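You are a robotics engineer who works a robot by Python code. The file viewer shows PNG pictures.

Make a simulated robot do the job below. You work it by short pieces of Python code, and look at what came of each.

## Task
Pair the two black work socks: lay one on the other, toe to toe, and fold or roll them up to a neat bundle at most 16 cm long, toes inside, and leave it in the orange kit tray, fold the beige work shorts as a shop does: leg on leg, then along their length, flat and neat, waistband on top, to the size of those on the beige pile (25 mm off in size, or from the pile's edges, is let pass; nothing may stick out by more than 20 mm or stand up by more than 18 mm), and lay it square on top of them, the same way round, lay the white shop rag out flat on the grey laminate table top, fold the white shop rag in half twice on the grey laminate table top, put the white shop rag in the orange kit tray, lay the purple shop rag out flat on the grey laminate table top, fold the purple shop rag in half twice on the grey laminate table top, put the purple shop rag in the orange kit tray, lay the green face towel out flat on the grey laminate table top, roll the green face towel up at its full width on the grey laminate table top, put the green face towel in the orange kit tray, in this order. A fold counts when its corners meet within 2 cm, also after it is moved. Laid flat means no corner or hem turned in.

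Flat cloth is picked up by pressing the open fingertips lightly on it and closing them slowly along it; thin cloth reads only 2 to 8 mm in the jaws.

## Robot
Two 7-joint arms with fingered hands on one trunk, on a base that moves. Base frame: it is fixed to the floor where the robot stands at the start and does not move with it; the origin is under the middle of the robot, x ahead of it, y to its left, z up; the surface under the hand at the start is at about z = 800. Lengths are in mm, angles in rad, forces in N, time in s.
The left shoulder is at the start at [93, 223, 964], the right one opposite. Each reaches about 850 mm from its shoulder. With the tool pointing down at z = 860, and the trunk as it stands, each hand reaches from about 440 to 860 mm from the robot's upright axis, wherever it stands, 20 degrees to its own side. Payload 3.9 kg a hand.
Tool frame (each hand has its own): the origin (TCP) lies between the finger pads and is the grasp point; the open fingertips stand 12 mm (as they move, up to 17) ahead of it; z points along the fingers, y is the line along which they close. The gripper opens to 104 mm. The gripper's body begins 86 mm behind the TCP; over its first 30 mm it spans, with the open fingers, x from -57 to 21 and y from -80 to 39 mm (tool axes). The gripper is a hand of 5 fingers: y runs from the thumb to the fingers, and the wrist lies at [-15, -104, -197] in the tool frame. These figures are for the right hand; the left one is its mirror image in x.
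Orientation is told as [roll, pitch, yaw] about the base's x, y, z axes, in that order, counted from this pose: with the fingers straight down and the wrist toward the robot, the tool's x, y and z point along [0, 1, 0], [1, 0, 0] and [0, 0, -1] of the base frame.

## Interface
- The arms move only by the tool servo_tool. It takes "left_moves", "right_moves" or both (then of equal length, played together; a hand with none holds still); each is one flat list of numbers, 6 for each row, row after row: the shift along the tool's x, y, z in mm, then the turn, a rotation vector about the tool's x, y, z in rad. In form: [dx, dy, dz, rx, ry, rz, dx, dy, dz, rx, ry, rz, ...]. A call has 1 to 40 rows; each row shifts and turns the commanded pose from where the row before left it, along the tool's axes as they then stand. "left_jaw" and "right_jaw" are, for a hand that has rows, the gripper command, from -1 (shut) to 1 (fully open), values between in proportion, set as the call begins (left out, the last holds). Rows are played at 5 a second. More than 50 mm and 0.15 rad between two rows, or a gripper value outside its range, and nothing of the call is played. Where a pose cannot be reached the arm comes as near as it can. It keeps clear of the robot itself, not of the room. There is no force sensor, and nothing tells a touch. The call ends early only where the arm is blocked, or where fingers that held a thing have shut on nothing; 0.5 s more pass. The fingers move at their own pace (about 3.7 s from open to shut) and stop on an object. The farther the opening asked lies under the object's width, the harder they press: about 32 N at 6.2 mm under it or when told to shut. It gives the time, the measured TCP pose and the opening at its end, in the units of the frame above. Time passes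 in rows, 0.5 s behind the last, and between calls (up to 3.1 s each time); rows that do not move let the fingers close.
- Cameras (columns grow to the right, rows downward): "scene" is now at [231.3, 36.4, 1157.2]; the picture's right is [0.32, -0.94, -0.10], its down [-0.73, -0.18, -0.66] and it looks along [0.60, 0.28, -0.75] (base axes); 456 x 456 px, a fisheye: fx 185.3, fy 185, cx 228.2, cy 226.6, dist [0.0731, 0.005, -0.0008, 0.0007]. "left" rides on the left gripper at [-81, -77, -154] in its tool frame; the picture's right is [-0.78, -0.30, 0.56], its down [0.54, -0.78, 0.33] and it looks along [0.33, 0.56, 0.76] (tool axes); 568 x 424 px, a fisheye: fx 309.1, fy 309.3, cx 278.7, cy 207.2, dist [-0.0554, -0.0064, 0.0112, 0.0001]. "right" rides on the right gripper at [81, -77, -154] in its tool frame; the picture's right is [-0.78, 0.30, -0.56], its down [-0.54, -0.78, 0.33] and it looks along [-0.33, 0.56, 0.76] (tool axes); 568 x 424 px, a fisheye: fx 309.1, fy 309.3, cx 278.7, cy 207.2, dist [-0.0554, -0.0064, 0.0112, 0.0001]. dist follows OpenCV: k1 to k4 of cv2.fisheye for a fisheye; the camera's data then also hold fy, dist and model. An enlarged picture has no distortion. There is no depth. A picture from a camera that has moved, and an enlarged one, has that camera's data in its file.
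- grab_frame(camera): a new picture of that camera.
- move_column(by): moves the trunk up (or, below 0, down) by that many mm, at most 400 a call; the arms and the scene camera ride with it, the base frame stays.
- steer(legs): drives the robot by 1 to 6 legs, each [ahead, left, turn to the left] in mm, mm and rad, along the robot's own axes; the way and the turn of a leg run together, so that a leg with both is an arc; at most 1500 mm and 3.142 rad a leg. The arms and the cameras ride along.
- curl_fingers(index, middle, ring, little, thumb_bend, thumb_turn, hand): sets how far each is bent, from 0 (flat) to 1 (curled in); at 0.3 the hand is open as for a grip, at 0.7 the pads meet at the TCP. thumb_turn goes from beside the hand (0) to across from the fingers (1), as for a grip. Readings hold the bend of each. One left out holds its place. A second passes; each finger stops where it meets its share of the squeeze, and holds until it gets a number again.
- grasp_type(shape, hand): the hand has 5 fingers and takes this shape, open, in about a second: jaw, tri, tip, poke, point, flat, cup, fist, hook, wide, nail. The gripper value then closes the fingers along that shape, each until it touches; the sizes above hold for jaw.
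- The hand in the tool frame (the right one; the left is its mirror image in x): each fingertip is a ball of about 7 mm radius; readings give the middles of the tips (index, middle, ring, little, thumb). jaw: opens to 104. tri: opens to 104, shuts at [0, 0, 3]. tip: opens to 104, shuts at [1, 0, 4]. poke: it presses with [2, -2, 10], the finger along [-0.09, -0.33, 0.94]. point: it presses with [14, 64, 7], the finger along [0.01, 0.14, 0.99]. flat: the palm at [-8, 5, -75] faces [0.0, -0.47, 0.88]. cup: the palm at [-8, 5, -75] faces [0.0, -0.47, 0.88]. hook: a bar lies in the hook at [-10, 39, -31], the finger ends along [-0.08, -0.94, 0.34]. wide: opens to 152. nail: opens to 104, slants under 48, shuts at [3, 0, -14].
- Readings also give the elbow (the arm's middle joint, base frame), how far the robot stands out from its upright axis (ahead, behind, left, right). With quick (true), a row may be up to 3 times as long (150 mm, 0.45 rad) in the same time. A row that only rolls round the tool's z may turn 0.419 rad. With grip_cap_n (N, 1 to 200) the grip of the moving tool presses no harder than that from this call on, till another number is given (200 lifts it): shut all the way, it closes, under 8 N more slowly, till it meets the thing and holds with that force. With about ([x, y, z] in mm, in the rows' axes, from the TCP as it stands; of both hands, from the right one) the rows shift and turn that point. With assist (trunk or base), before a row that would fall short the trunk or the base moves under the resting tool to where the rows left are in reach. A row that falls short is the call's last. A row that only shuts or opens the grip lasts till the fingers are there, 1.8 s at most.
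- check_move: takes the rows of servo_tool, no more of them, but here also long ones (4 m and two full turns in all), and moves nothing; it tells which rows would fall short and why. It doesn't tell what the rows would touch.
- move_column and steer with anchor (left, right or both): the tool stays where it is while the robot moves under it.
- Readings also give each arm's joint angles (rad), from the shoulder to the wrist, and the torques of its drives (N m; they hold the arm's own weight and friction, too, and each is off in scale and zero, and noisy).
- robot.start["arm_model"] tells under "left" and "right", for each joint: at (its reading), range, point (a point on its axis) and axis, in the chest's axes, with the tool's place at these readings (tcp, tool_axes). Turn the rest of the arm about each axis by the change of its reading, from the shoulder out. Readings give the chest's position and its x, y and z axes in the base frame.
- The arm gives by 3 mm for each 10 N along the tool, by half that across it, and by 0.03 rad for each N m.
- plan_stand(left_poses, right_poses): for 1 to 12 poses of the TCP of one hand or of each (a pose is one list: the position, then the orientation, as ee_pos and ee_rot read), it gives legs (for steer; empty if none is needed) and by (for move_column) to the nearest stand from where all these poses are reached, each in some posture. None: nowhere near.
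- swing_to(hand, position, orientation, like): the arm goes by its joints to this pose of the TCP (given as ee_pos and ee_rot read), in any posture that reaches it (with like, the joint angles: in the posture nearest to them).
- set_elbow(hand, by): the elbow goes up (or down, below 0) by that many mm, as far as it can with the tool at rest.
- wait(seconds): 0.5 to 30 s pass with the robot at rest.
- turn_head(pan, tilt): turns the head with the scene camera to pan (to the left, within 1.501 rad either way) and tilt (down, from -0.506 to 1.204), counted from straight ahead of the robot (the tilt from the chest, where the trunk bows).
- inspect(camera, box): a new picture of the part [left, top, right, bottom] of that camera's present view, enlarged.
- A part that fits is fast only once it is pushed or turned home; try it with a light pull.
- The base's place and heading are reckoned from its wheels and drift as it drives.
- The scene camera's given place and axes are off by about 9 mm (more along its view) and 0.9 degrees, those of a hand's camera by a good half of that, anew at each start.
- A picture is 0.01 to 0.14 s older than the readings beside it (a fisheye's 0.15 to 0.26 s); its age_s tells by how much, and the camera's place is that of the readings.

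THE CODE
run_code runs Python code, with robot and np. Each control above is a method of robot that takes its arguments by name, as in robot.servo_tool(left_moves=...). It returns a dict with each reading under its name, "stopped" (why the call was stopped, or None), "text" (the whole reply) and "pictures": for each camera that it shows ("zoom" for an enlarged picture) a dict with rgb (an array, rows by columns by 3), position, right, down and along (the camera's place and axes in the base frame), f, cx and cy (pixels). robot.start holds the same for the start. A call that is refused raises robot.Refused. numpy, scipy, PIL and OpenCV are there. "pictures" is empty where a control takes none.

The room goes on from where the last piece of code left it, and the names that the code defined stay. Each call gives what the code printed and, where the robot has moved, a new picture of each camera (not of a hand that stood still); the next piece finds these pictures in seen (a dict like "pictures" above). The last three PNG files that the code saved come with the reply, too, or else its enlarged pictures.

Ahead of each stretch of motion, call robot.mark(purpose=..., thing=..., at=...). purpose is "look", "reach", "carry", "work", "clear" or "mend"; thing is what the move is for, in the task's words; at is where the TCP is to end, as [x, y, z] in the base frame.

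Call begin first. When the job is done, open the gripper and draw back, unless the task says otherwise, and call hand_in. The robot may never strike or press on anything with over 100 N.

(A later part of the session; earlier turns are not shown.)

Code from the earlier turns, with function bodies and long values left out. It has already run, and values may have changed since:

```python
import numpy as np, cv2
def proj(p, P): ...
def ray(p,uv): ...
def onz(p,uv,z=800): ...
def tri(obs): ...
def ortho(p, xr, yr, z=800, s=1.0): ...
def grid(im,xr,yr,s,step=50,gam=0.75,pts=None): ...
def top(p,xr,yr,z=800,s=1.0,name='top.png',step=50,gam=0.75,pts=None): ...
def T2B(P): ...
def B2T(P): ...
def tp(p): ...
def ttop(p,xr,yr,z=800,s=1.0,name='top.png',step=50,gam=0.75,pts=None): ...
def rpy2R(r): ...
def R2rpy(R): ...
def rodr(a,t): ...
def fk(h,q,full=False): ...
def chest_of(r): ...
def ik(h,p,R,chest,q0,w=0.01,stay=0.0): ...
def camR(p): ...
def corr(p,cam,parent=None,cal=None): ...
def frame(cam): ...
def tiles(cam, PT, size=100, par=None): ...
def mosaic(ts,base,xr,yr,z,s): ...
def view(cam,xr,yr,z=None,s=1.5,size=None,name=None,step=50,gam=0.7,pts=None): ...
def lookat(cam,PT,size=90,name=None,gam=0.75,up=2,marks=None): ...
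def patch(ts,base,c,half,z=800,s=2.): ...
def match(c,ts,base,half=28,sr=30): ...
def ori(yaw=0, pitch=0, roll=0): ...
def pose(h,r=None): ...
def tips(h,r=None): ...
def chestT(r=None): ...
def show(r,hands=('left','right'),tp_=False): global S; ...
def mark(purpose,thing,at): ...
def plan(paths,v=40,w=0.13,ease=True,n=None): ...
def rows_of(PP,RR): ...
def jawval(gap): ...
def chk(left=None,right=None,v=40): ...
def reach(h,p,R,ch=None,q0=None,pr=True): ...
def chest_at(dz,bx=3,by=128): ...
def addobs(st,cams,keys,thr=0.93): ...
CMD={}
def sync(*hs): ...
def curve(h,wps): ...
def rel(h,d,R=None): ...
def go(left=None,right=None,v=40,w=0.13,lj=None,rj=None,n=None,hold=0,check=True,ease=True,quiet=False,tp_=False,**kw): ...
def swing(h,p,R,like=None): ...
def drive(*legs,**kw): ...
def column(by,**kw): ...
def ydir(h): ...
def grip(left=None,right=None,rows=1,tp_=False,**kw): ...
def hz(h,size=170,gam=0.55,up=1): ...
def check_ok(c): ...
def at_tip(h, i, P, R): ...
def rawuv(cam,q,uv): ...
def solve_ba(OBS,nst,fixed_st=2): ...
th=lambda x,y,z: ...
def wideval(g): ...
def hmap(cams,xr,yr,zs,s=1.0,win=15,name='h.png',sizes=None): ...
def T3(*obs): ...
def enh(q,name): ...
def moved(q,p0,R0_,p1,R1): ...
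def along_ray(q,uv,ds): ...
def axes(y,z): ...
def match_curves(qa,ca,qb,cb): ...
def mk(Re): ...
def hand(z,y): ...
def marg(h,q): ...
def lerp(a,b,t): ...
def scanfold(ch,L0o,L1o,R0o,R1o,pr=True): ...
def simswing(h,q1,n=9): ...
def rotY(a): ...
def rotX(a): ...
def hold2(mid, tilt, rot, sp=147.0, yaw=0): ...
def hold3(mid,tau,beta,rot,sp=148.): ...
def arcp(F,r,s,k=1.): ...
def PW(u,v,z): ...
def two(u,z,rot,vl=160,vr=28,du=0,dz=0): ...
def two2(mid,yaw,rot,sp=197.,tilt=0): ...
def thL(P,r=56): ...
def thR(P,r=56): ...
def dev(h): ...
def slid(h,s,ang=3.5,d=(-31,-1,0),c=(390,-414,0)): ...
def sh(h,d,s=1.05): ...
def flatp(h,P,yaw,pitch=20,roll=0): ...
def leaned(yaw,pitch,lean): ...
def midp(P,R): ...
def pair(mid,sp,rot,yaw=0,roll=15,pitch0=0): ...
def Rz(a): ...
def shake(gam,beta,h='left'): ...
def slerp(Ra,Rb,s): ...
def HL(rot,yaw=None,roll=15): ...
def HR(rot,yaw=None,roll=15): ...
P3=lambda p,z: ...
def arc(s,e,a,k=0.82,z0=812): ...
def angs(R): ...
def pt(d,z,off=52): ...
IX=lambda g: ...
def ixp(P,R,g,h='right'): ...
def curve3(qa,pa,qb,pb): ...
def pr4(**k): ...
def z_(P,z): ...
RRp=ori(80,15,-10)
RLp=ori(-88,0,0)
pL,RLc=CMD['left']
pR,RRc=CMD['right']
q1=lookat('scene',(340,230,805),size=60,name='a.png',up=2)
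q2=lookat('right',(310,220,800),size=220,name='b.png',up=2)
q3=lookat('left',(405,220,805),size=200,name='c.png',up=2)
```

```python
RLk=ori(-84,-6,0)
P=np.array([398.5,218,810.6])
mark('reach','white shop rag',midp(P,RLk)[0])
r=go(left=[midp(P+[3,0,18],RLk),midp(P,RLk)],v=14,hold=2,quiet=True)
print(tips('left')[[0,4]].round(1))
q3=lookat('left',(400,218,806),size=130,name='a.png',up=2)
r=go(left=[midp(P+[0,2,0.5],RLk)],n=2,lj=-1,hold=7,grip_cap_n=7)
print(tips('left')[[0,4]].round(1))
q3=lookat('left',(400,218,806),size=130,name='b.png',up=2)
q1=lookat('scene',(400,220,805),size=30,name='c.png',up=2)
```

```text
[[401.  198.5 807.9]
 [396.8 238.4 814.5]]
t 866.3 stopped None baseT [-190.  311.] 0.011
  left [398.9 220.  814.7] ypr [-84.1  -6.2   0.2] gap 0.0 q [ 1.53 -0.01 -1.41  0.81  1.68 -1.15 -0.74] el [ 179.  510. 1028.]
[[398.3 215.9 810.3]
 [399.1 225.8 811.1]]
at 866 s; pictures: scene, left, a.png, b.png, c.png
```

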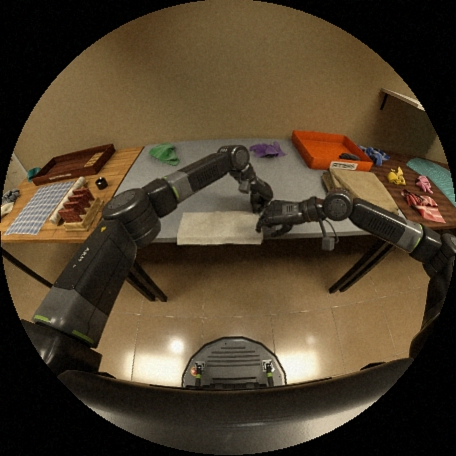

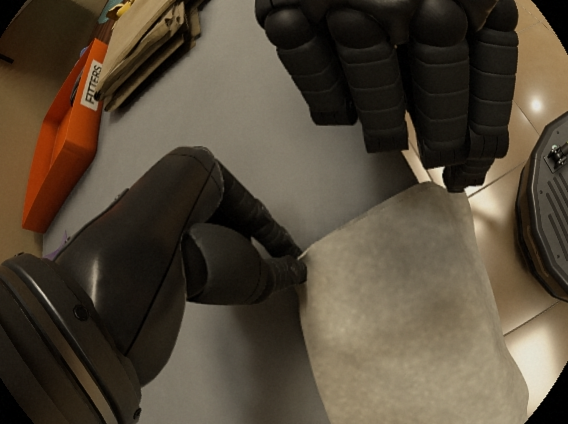

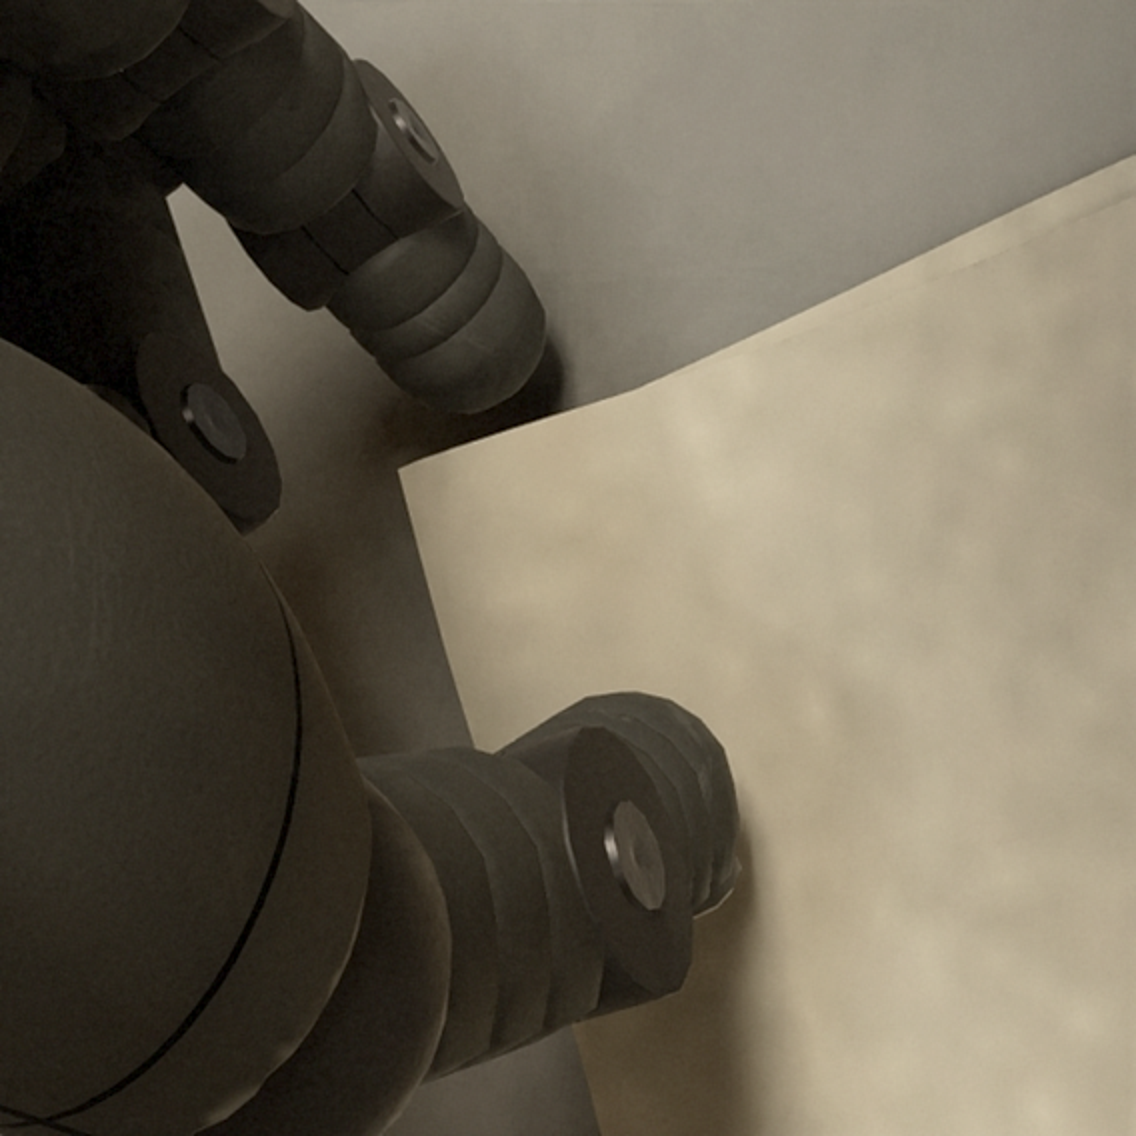

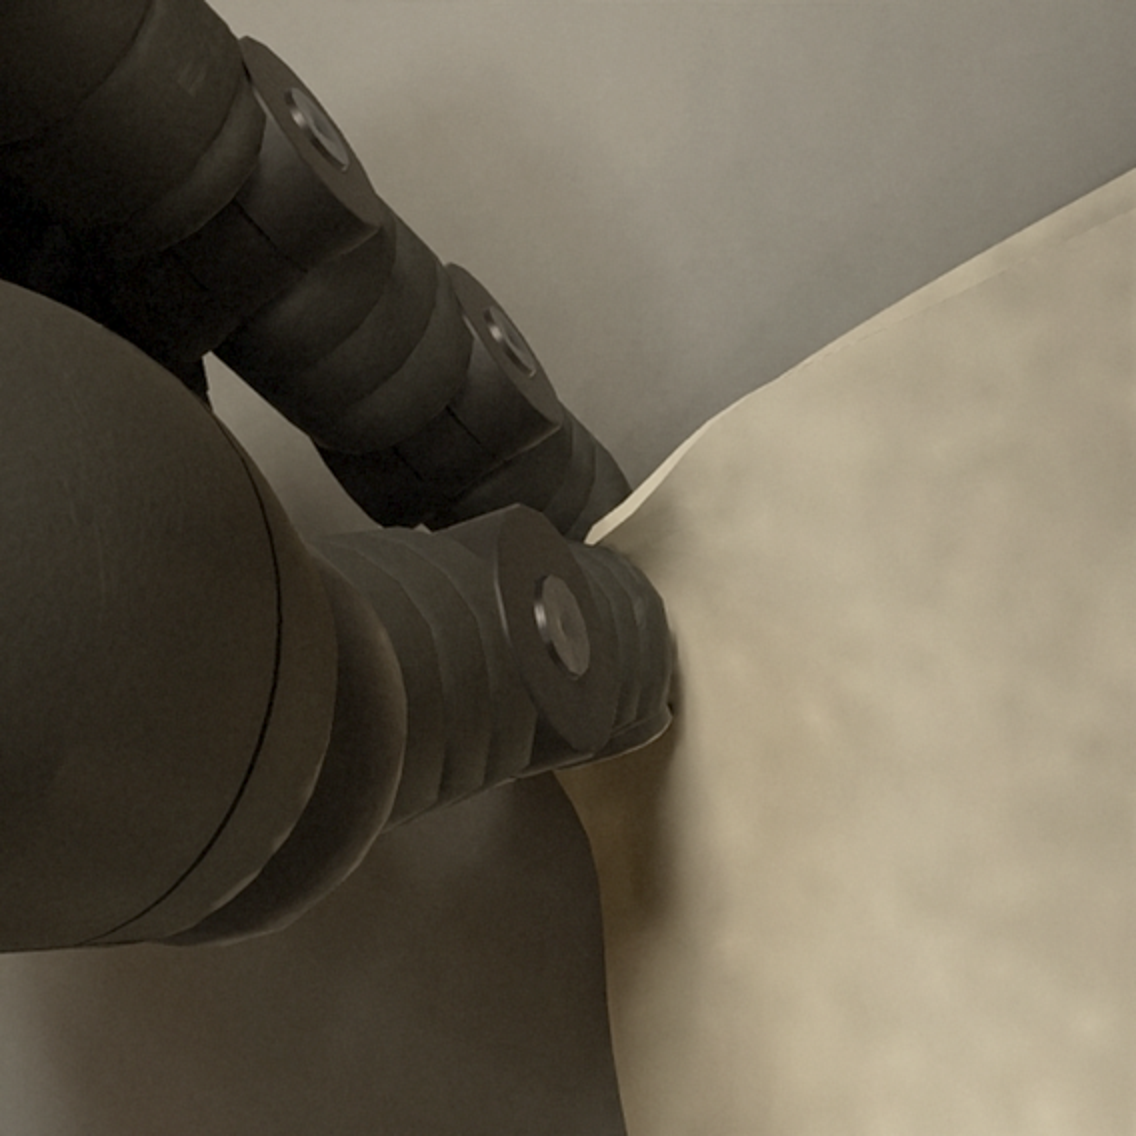

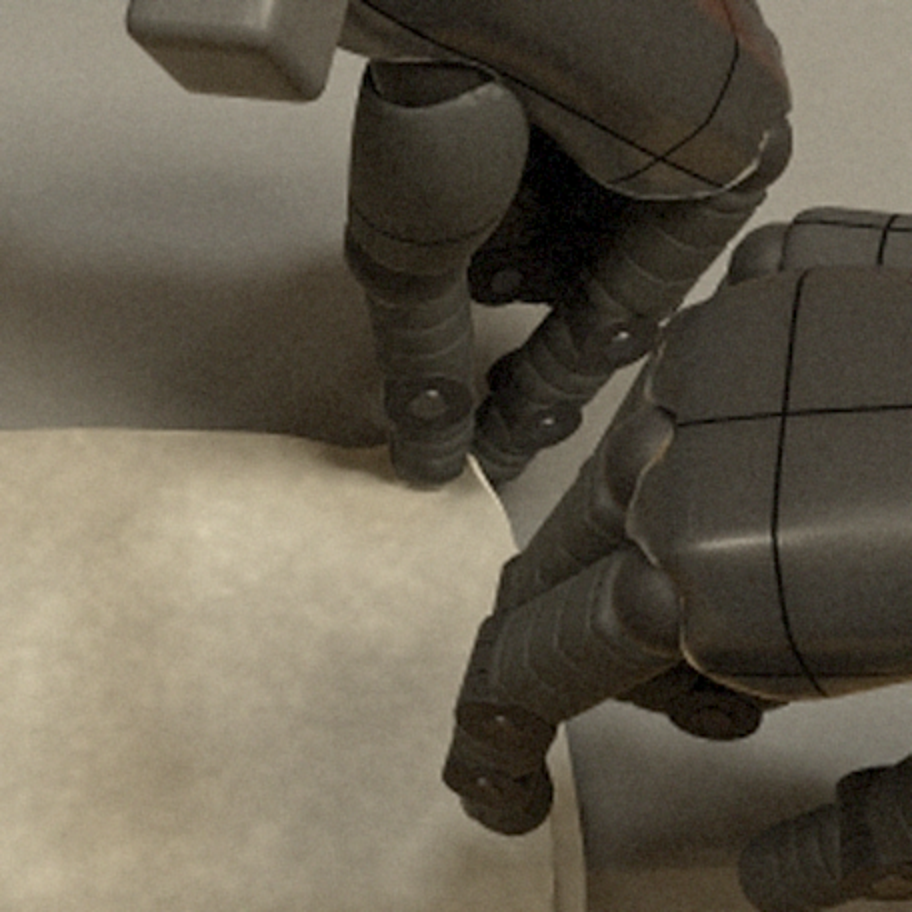

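```python
mark('work','white shop rag',midp([416,218,818],RLk)[0])
r=go(left=[midp([405,219,817],RLk),midp([416,217,818],RLk)],n=4,hold=2,quiet=True)
print(tips('left')[[0,4]].round(1))
q1=lookat('scene',(340,230,805),size=60,name='a.png',up=2)
q2=lookat('right',(300,215,795),size=150,name='b.png',up=2)
v=view('scene',(260,480),(180,520),z=801,s=3,name='c.png',step=20)
```

```text
[[416.2 212.9 816.7]
 [417.1 222.8 817.5]]
at 868 s; pictures: scene, left, a.png, b.png, c.png
```

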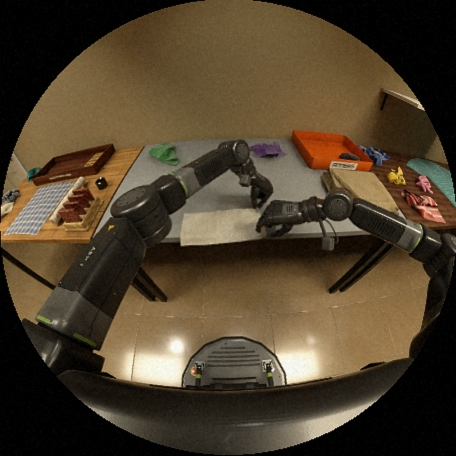

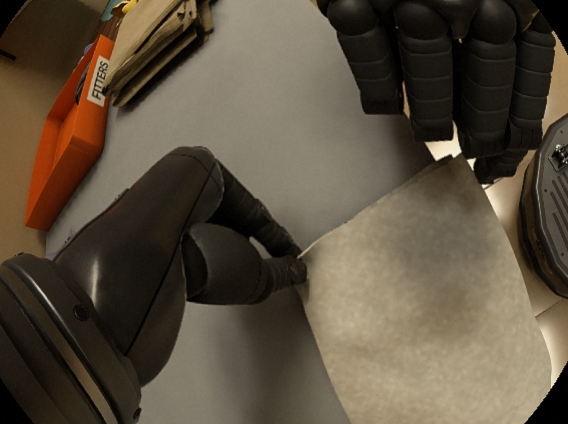

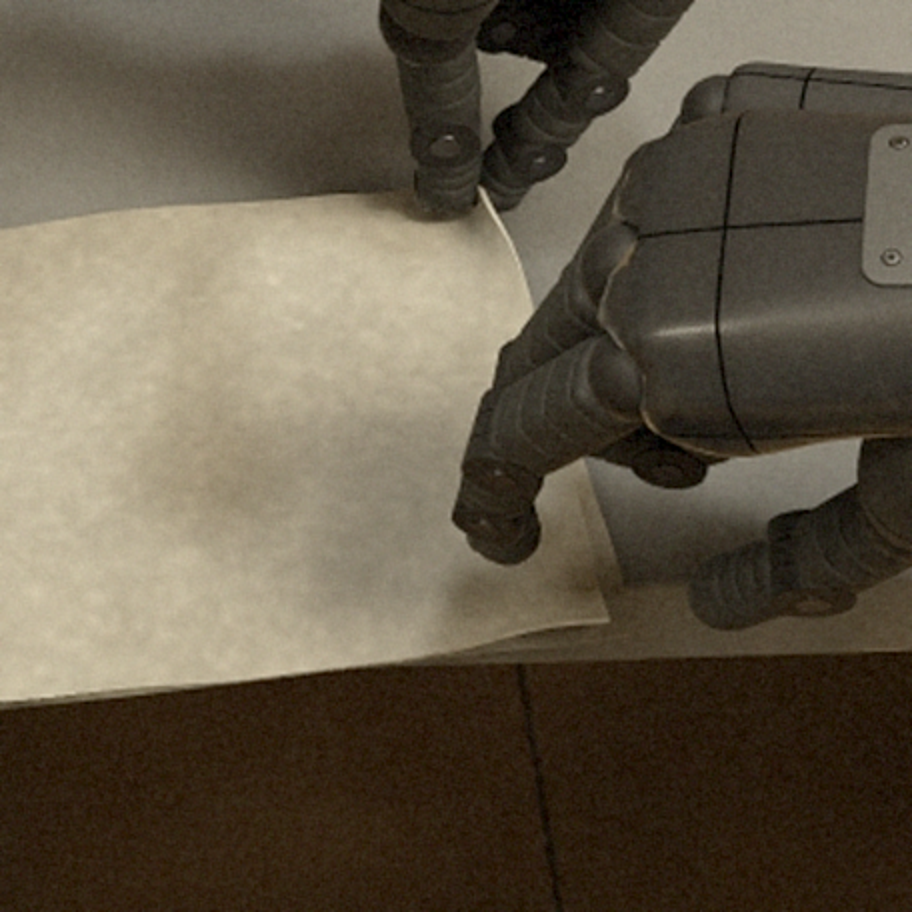

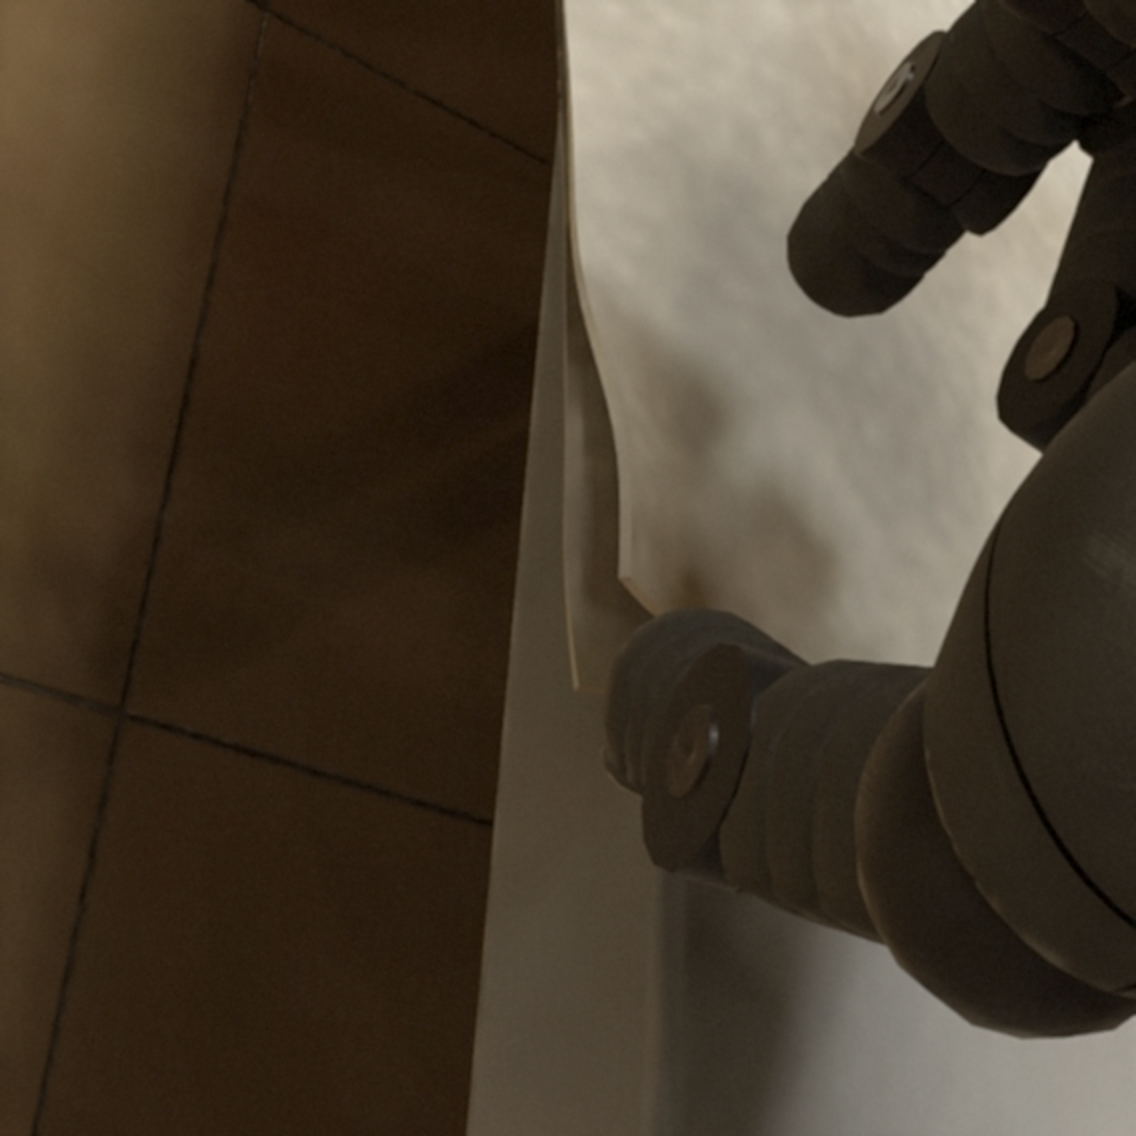

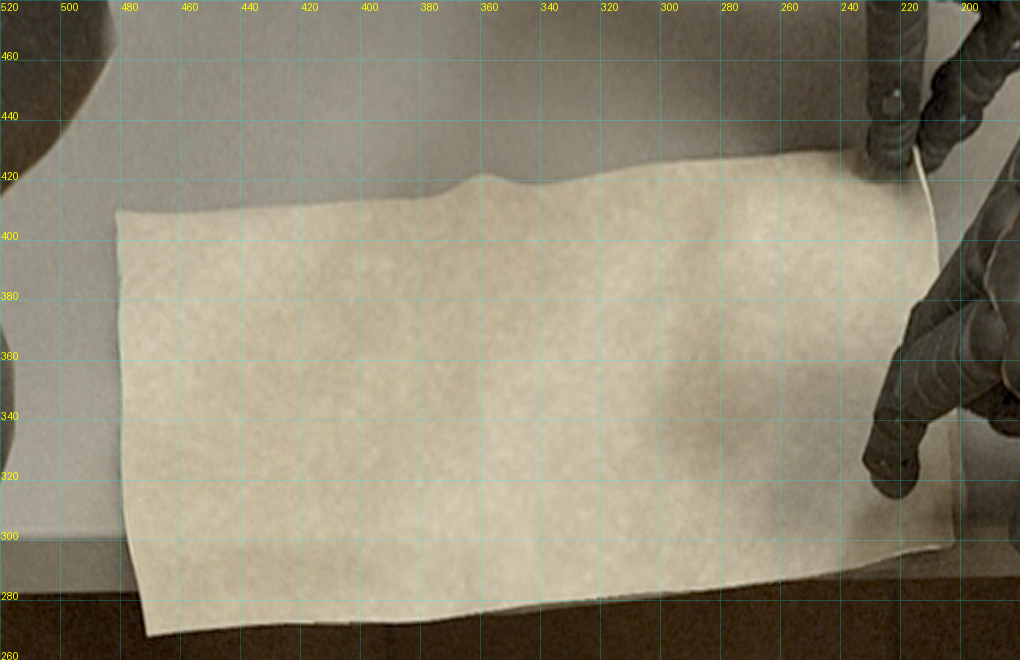

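```python
q3=lookat('left',(305,205,798),size=80,name='a.png',up=2)
q1=lookat('scene',(300,205,798),size=20,name='b.png',up=2)
```

```text
at 868 s; pictures: a.png, b.png
```

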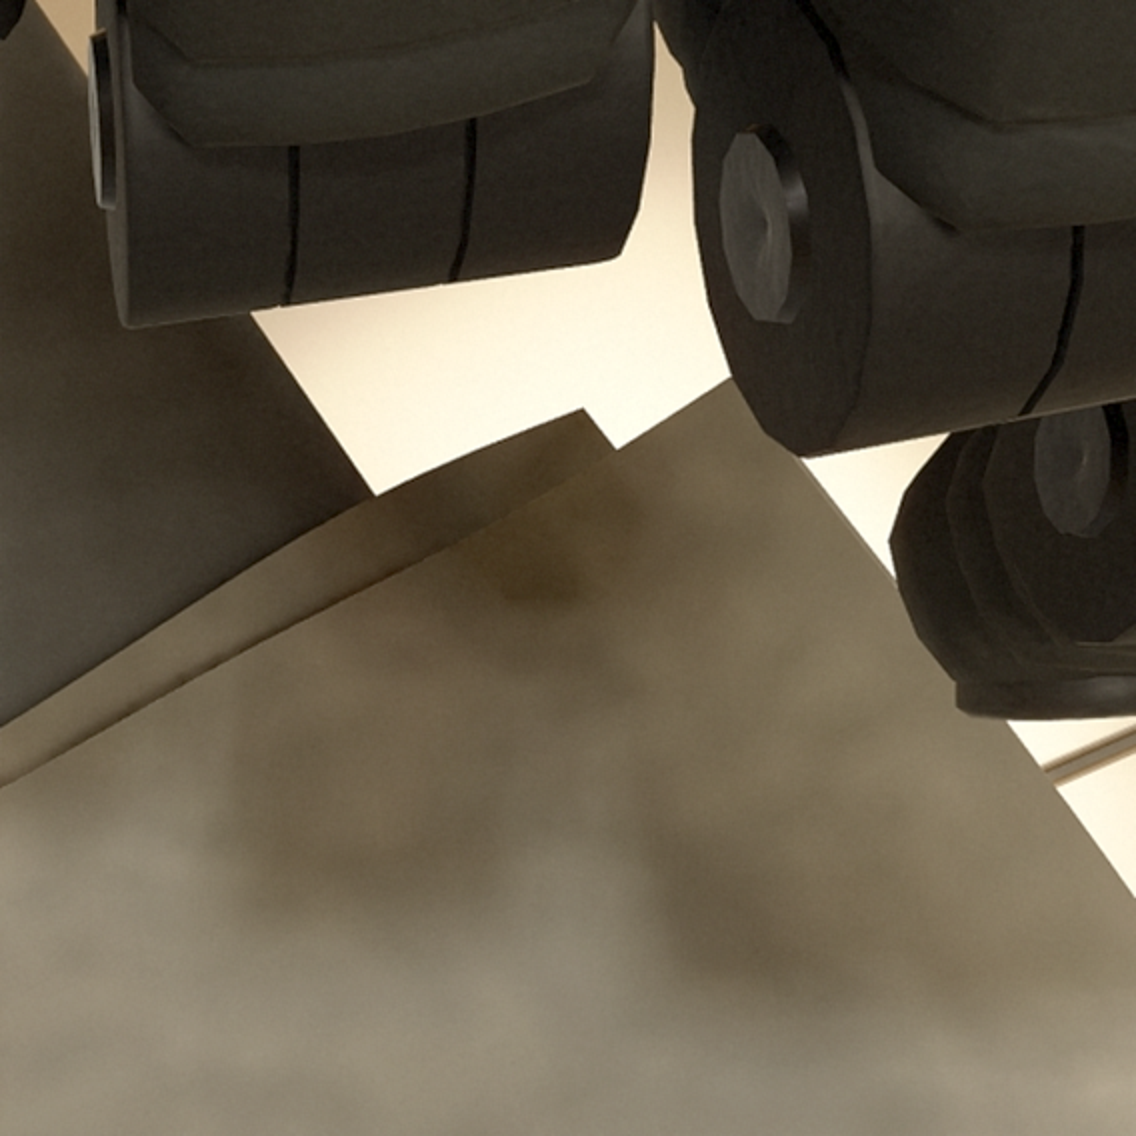

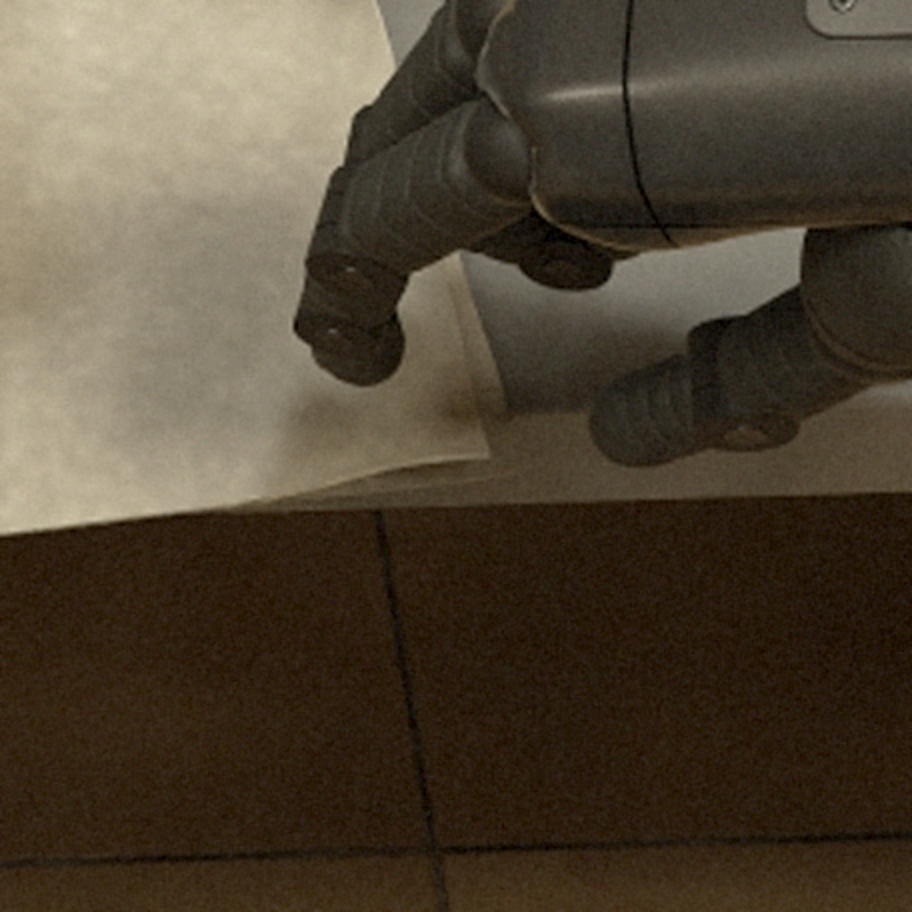

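```python
print('B',T3((q3,(583,408)),(q2,(576,688))))
print('C',T3((q1,(489,458)),(q2,(621,577))))
print('edge',onz(q3,(376,495),798),onz(q3,(252,313),798),onz(q2,(655,900),797))
```

```text
[295.9 195.5 797.5] [0.1 0.1]
B [295.86 195.47 797.51]
[292.9 203.3 806.9] [0.1 0.1]
C [292.92 203.26 806.86]
edge [307.55 194.79 798.  ] [307.71 179.83 798.  ] [308.53 177.65 797.  ]
at 868 s; pictures: none, as the robot has not moved
```

```python
RRk=ori(58,33,-8)
mark('reach','white shop rag',[308,224,803])
r=go(right=[at_tip('right',4,[280,186,805],ori(68,25,-9)),at_tip('right',4,[284,192,788],RRk),at_tip('right',4,[297,208,786.5],RRk)],v=14,hold=2,quiet=True)
print(tips('right')[[0,4]].round(1))
q1=lookat('scene',(300,210,798),size=25,name='a.png',up=2)
q2=lookat('right',(300,210,798),size=130,name='b.png',up=2)
```

```text
[[319.2 241.  810.7]
 [296.8 208.2 786.2]]
at 870 s; pictures: scene, right, a.png, b.png
```

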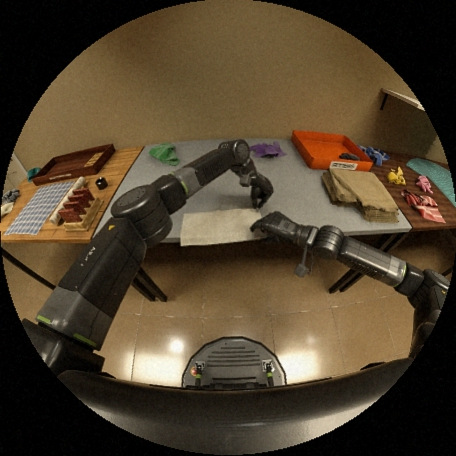

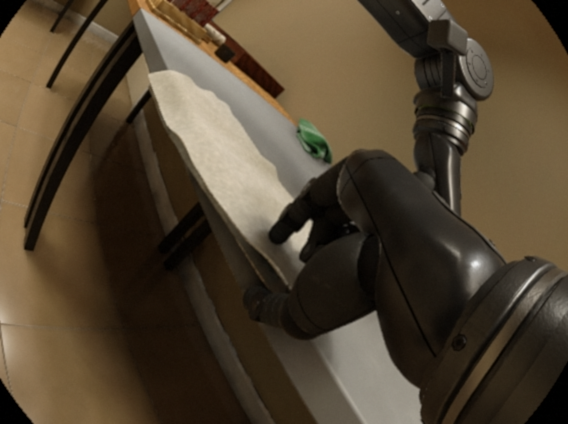

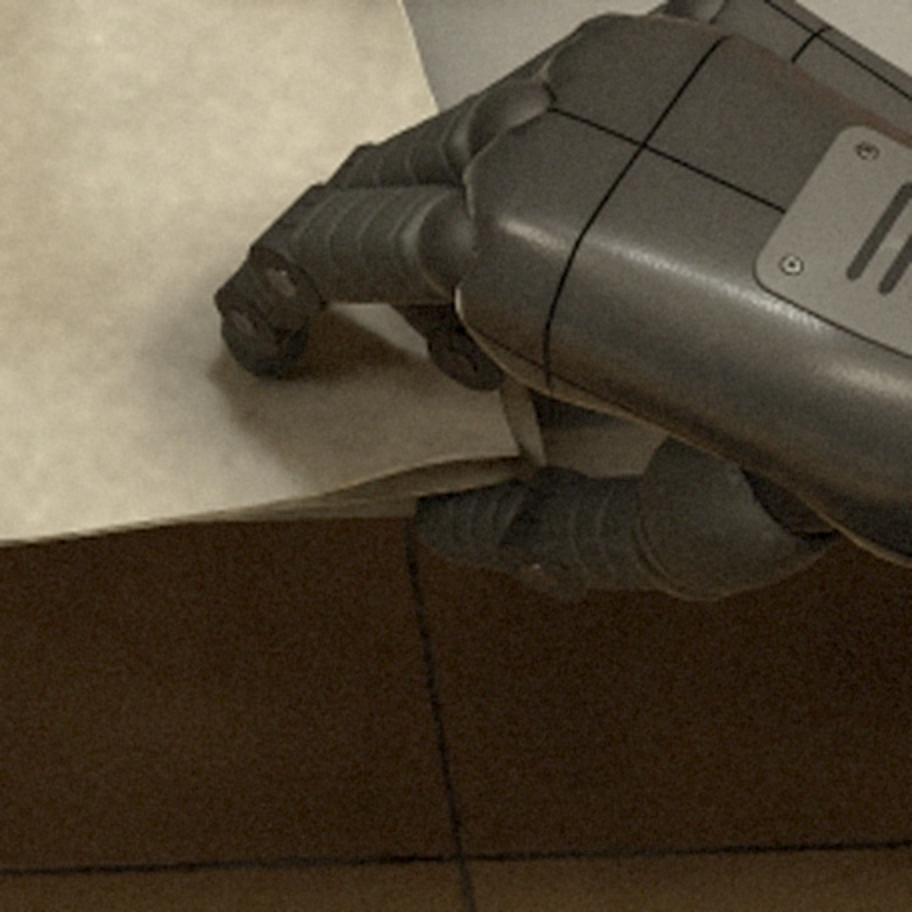

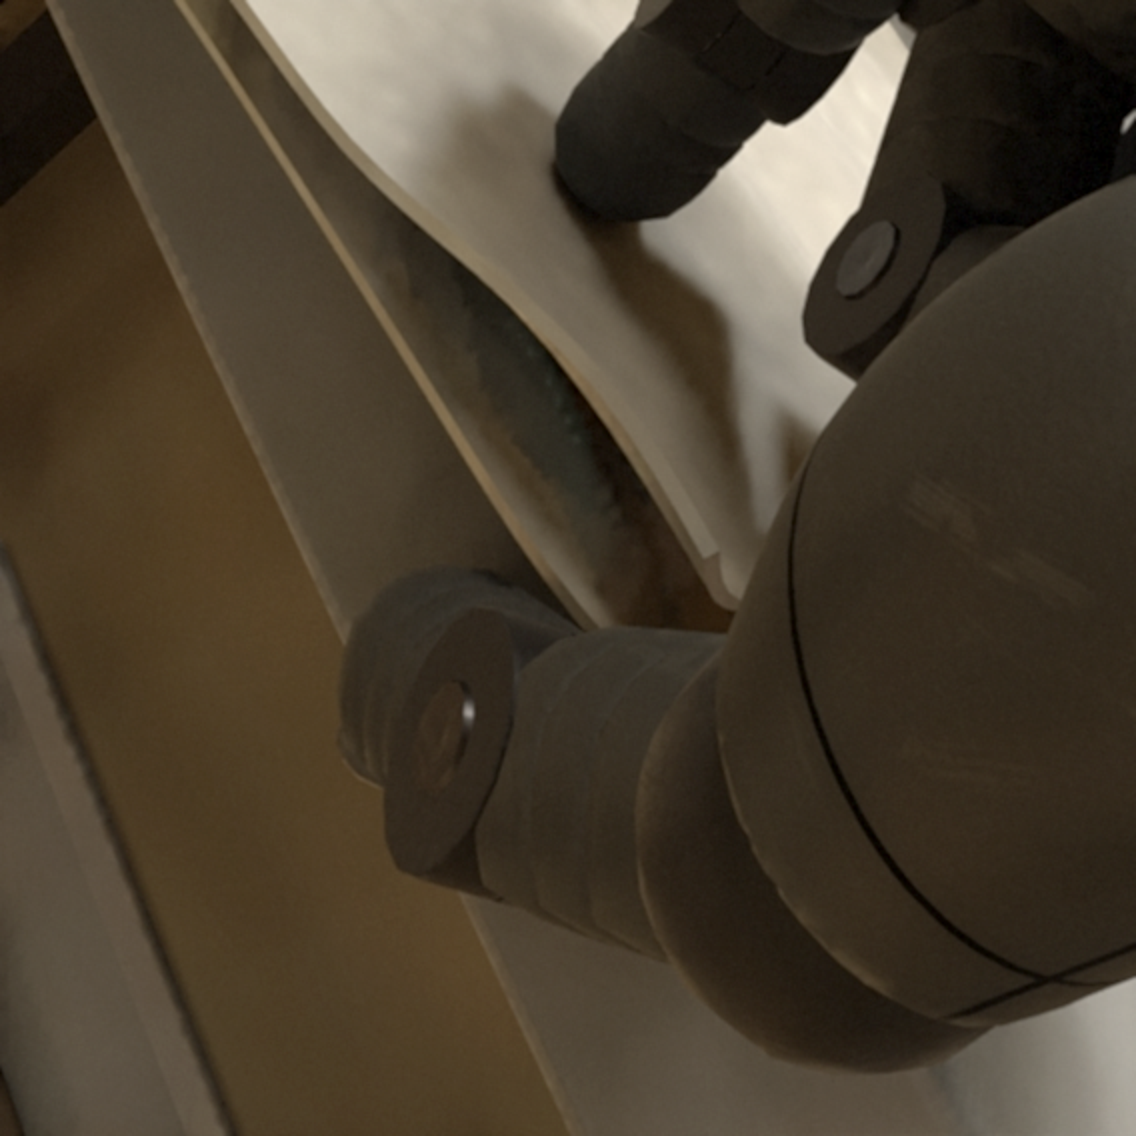

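```python
mark('reach','white shop rag',midp([306,217,812.5],RRk)[0])
r=go(right=[at_tip('right',4,[298.5,209,792],RRk),at_tip('right',4,[299,209,801],RRk)],n=3,quiet=True)
r=go(right=[midp([306.5,217.5,812.8],RRk)],n=4,rj=-1,hold=7,grip_cap_n=7,quiet=True)
print(tips('right')[[0,4]].round(1))
q1=lookat('scene',(303,212,808),size=22,name='a.png',up=2)
q2=lookat('right',(303,212,808),size=110,name='b.png',up=2)
```

```text
[[305.5 221.9 814. ]
 [299.9 211.  805.8]]
at 873 s; pictures: scene, right, a.png, b.png
```

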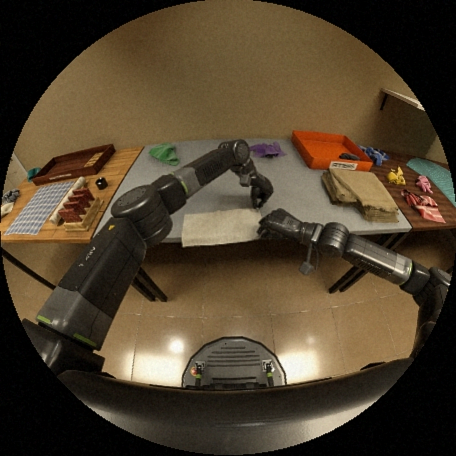

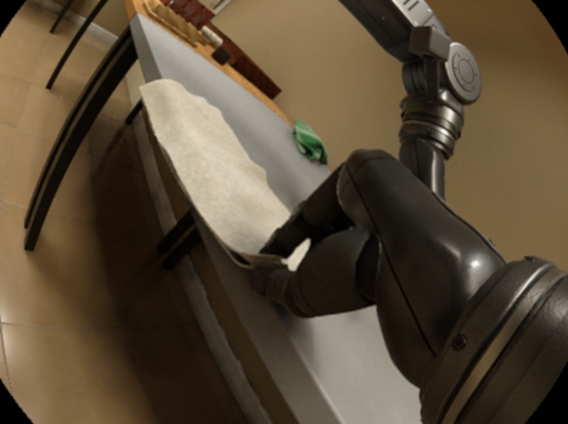

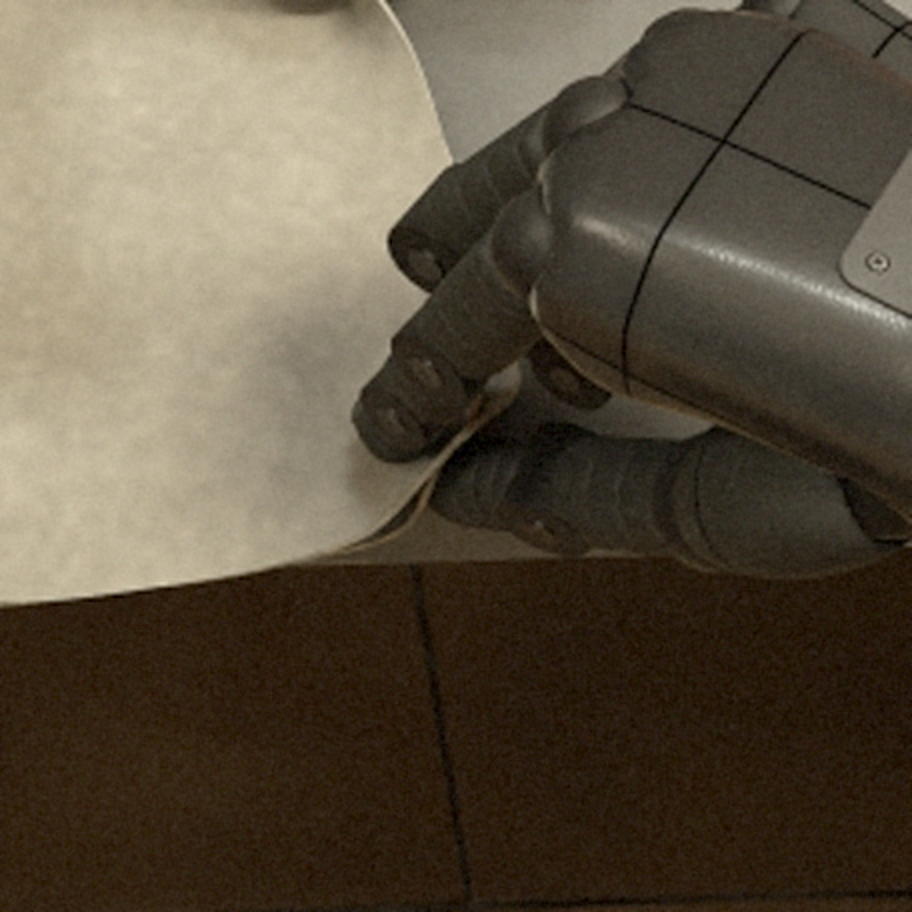

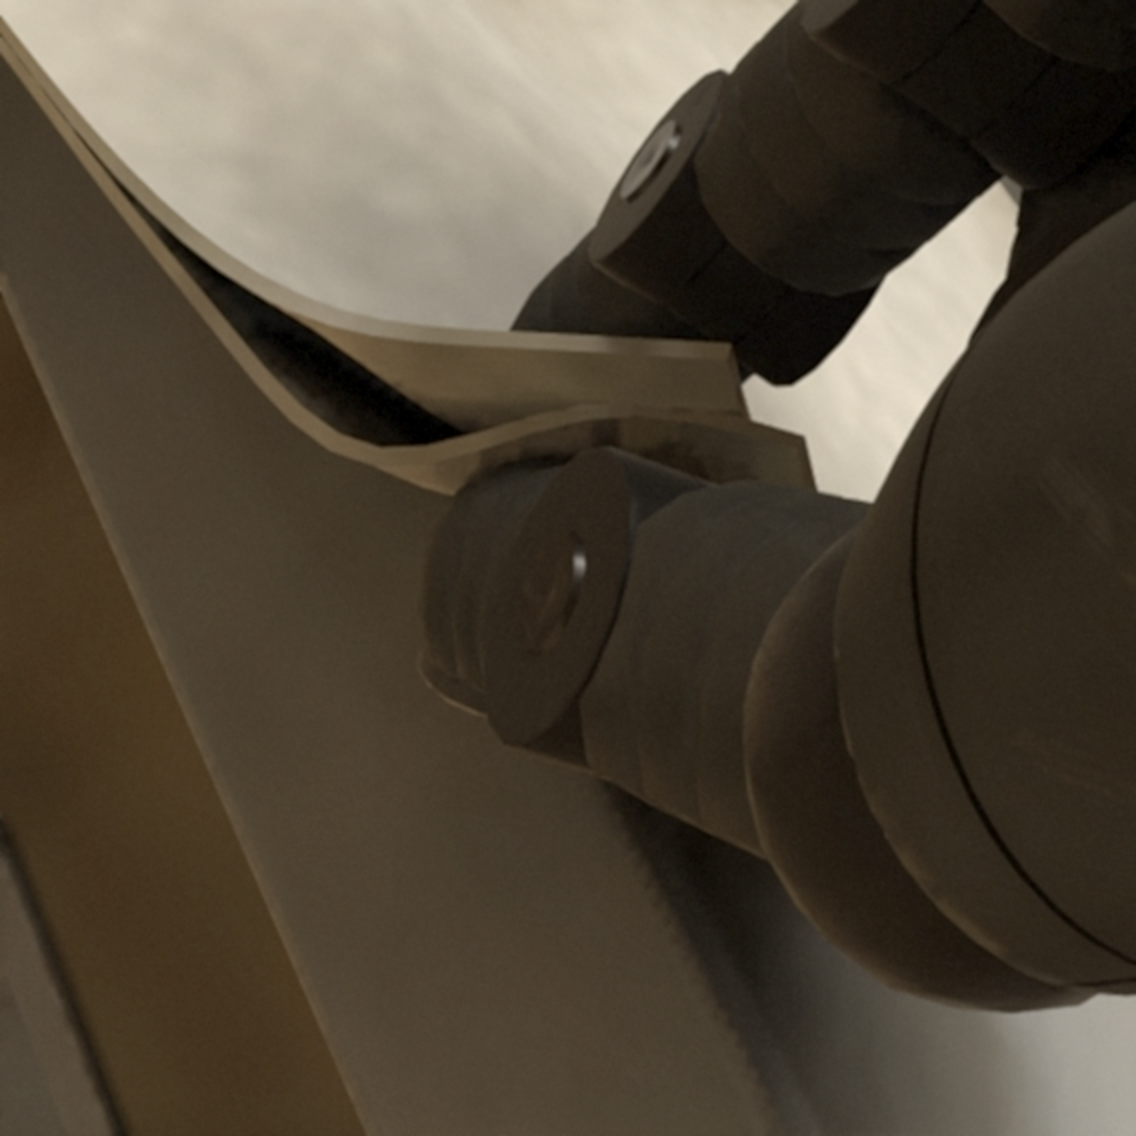

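```python
def f2(y,z,pr,pl,yr=85,dx=0,dz=10,dy=0,xr=300,sp=117,rr=-8):
    return midp([xr+sp+dx,y+dy,z+dz],ori(-88,pl,0)), midp([xr+dx,y,z],ori(yr,pr,rr))
W=[f2(232,850,28,0,yr=68,dx=3,dz=6,dy=-4),f2(280,930,22,8,yr=78,dx=4,dz=8,dy=-6),f2(345,1000,18,14,dx=2),f2(405,1050,16,18,dx=0)]
print(chk(left=[w[0] for w in W],right=[w[1] for w in W])['text'][:600])
```

```text
every row is in reach
left fingertips at the last pose, as now bent (base frame): [[253.0, 519.0, 1061.0], [254.0, 546.0, 1119.0], [267.0, 556.0, 1125.0], [277.0, 564.0, 1129.0], [252.0, 529.0, 1058.0]]
right fingertips at the last pose, as now bent (base frame): [[140.0, 487.0, 1050.0], [147.0, 464.0, 1108.0], [164.0, 464.0, 1115.0], [175.0, 464.0, 1122.0], [145.0, 473.0, 1046.0]]
at 873 s; pictures: scene
```

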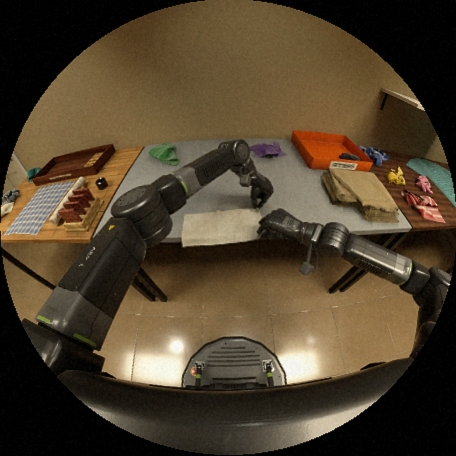

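```python
mark('work','white shop rag',W[-1][1][0])
r=go(left=[w[0] for w in W],right=[w[1] for w in W],v=26,hold=4)
for h in ('left','right'): print(tips(h)[[0,4]].round(1))
q1=lookat('scene',(340,410,900),size=130,name='a.png',up=2)
q2=lookat('right',(350,410,850),size=260,name='b.png',up=2)
q3=lookat('left',(350,410,850),size=260,name='c.png',up=2)
```

```text
t 877.9 stopped None baseT [-190.  311.] 0.011
  left [ 417.4  406.8 1063. ] ypr [-87.9  17.9  -0.1] gap 0.0 q [ 1.74  0.43 -1.05  0.89  2.08 -1.5  -0.98] el [ 160.  655. 1101.]
  right [ 299.3  404.3 1053. ] ypr [85.  16.1 -7.9] gap 0.0 q [ 1.88  0.4  -1.38  1.62  1.84 -0.88 -0.27] el [ 163.  -22. 1139.]
[[ 415.7  401.9 1060.7]
 [ 418.4  412.  1056.6]]
[[ 298.2  408.5 1049.7]
 [ 298.9  393.4 1045.6]]
at 878 s; pictures: scene, right, left, a.png, b.png, c.png
```

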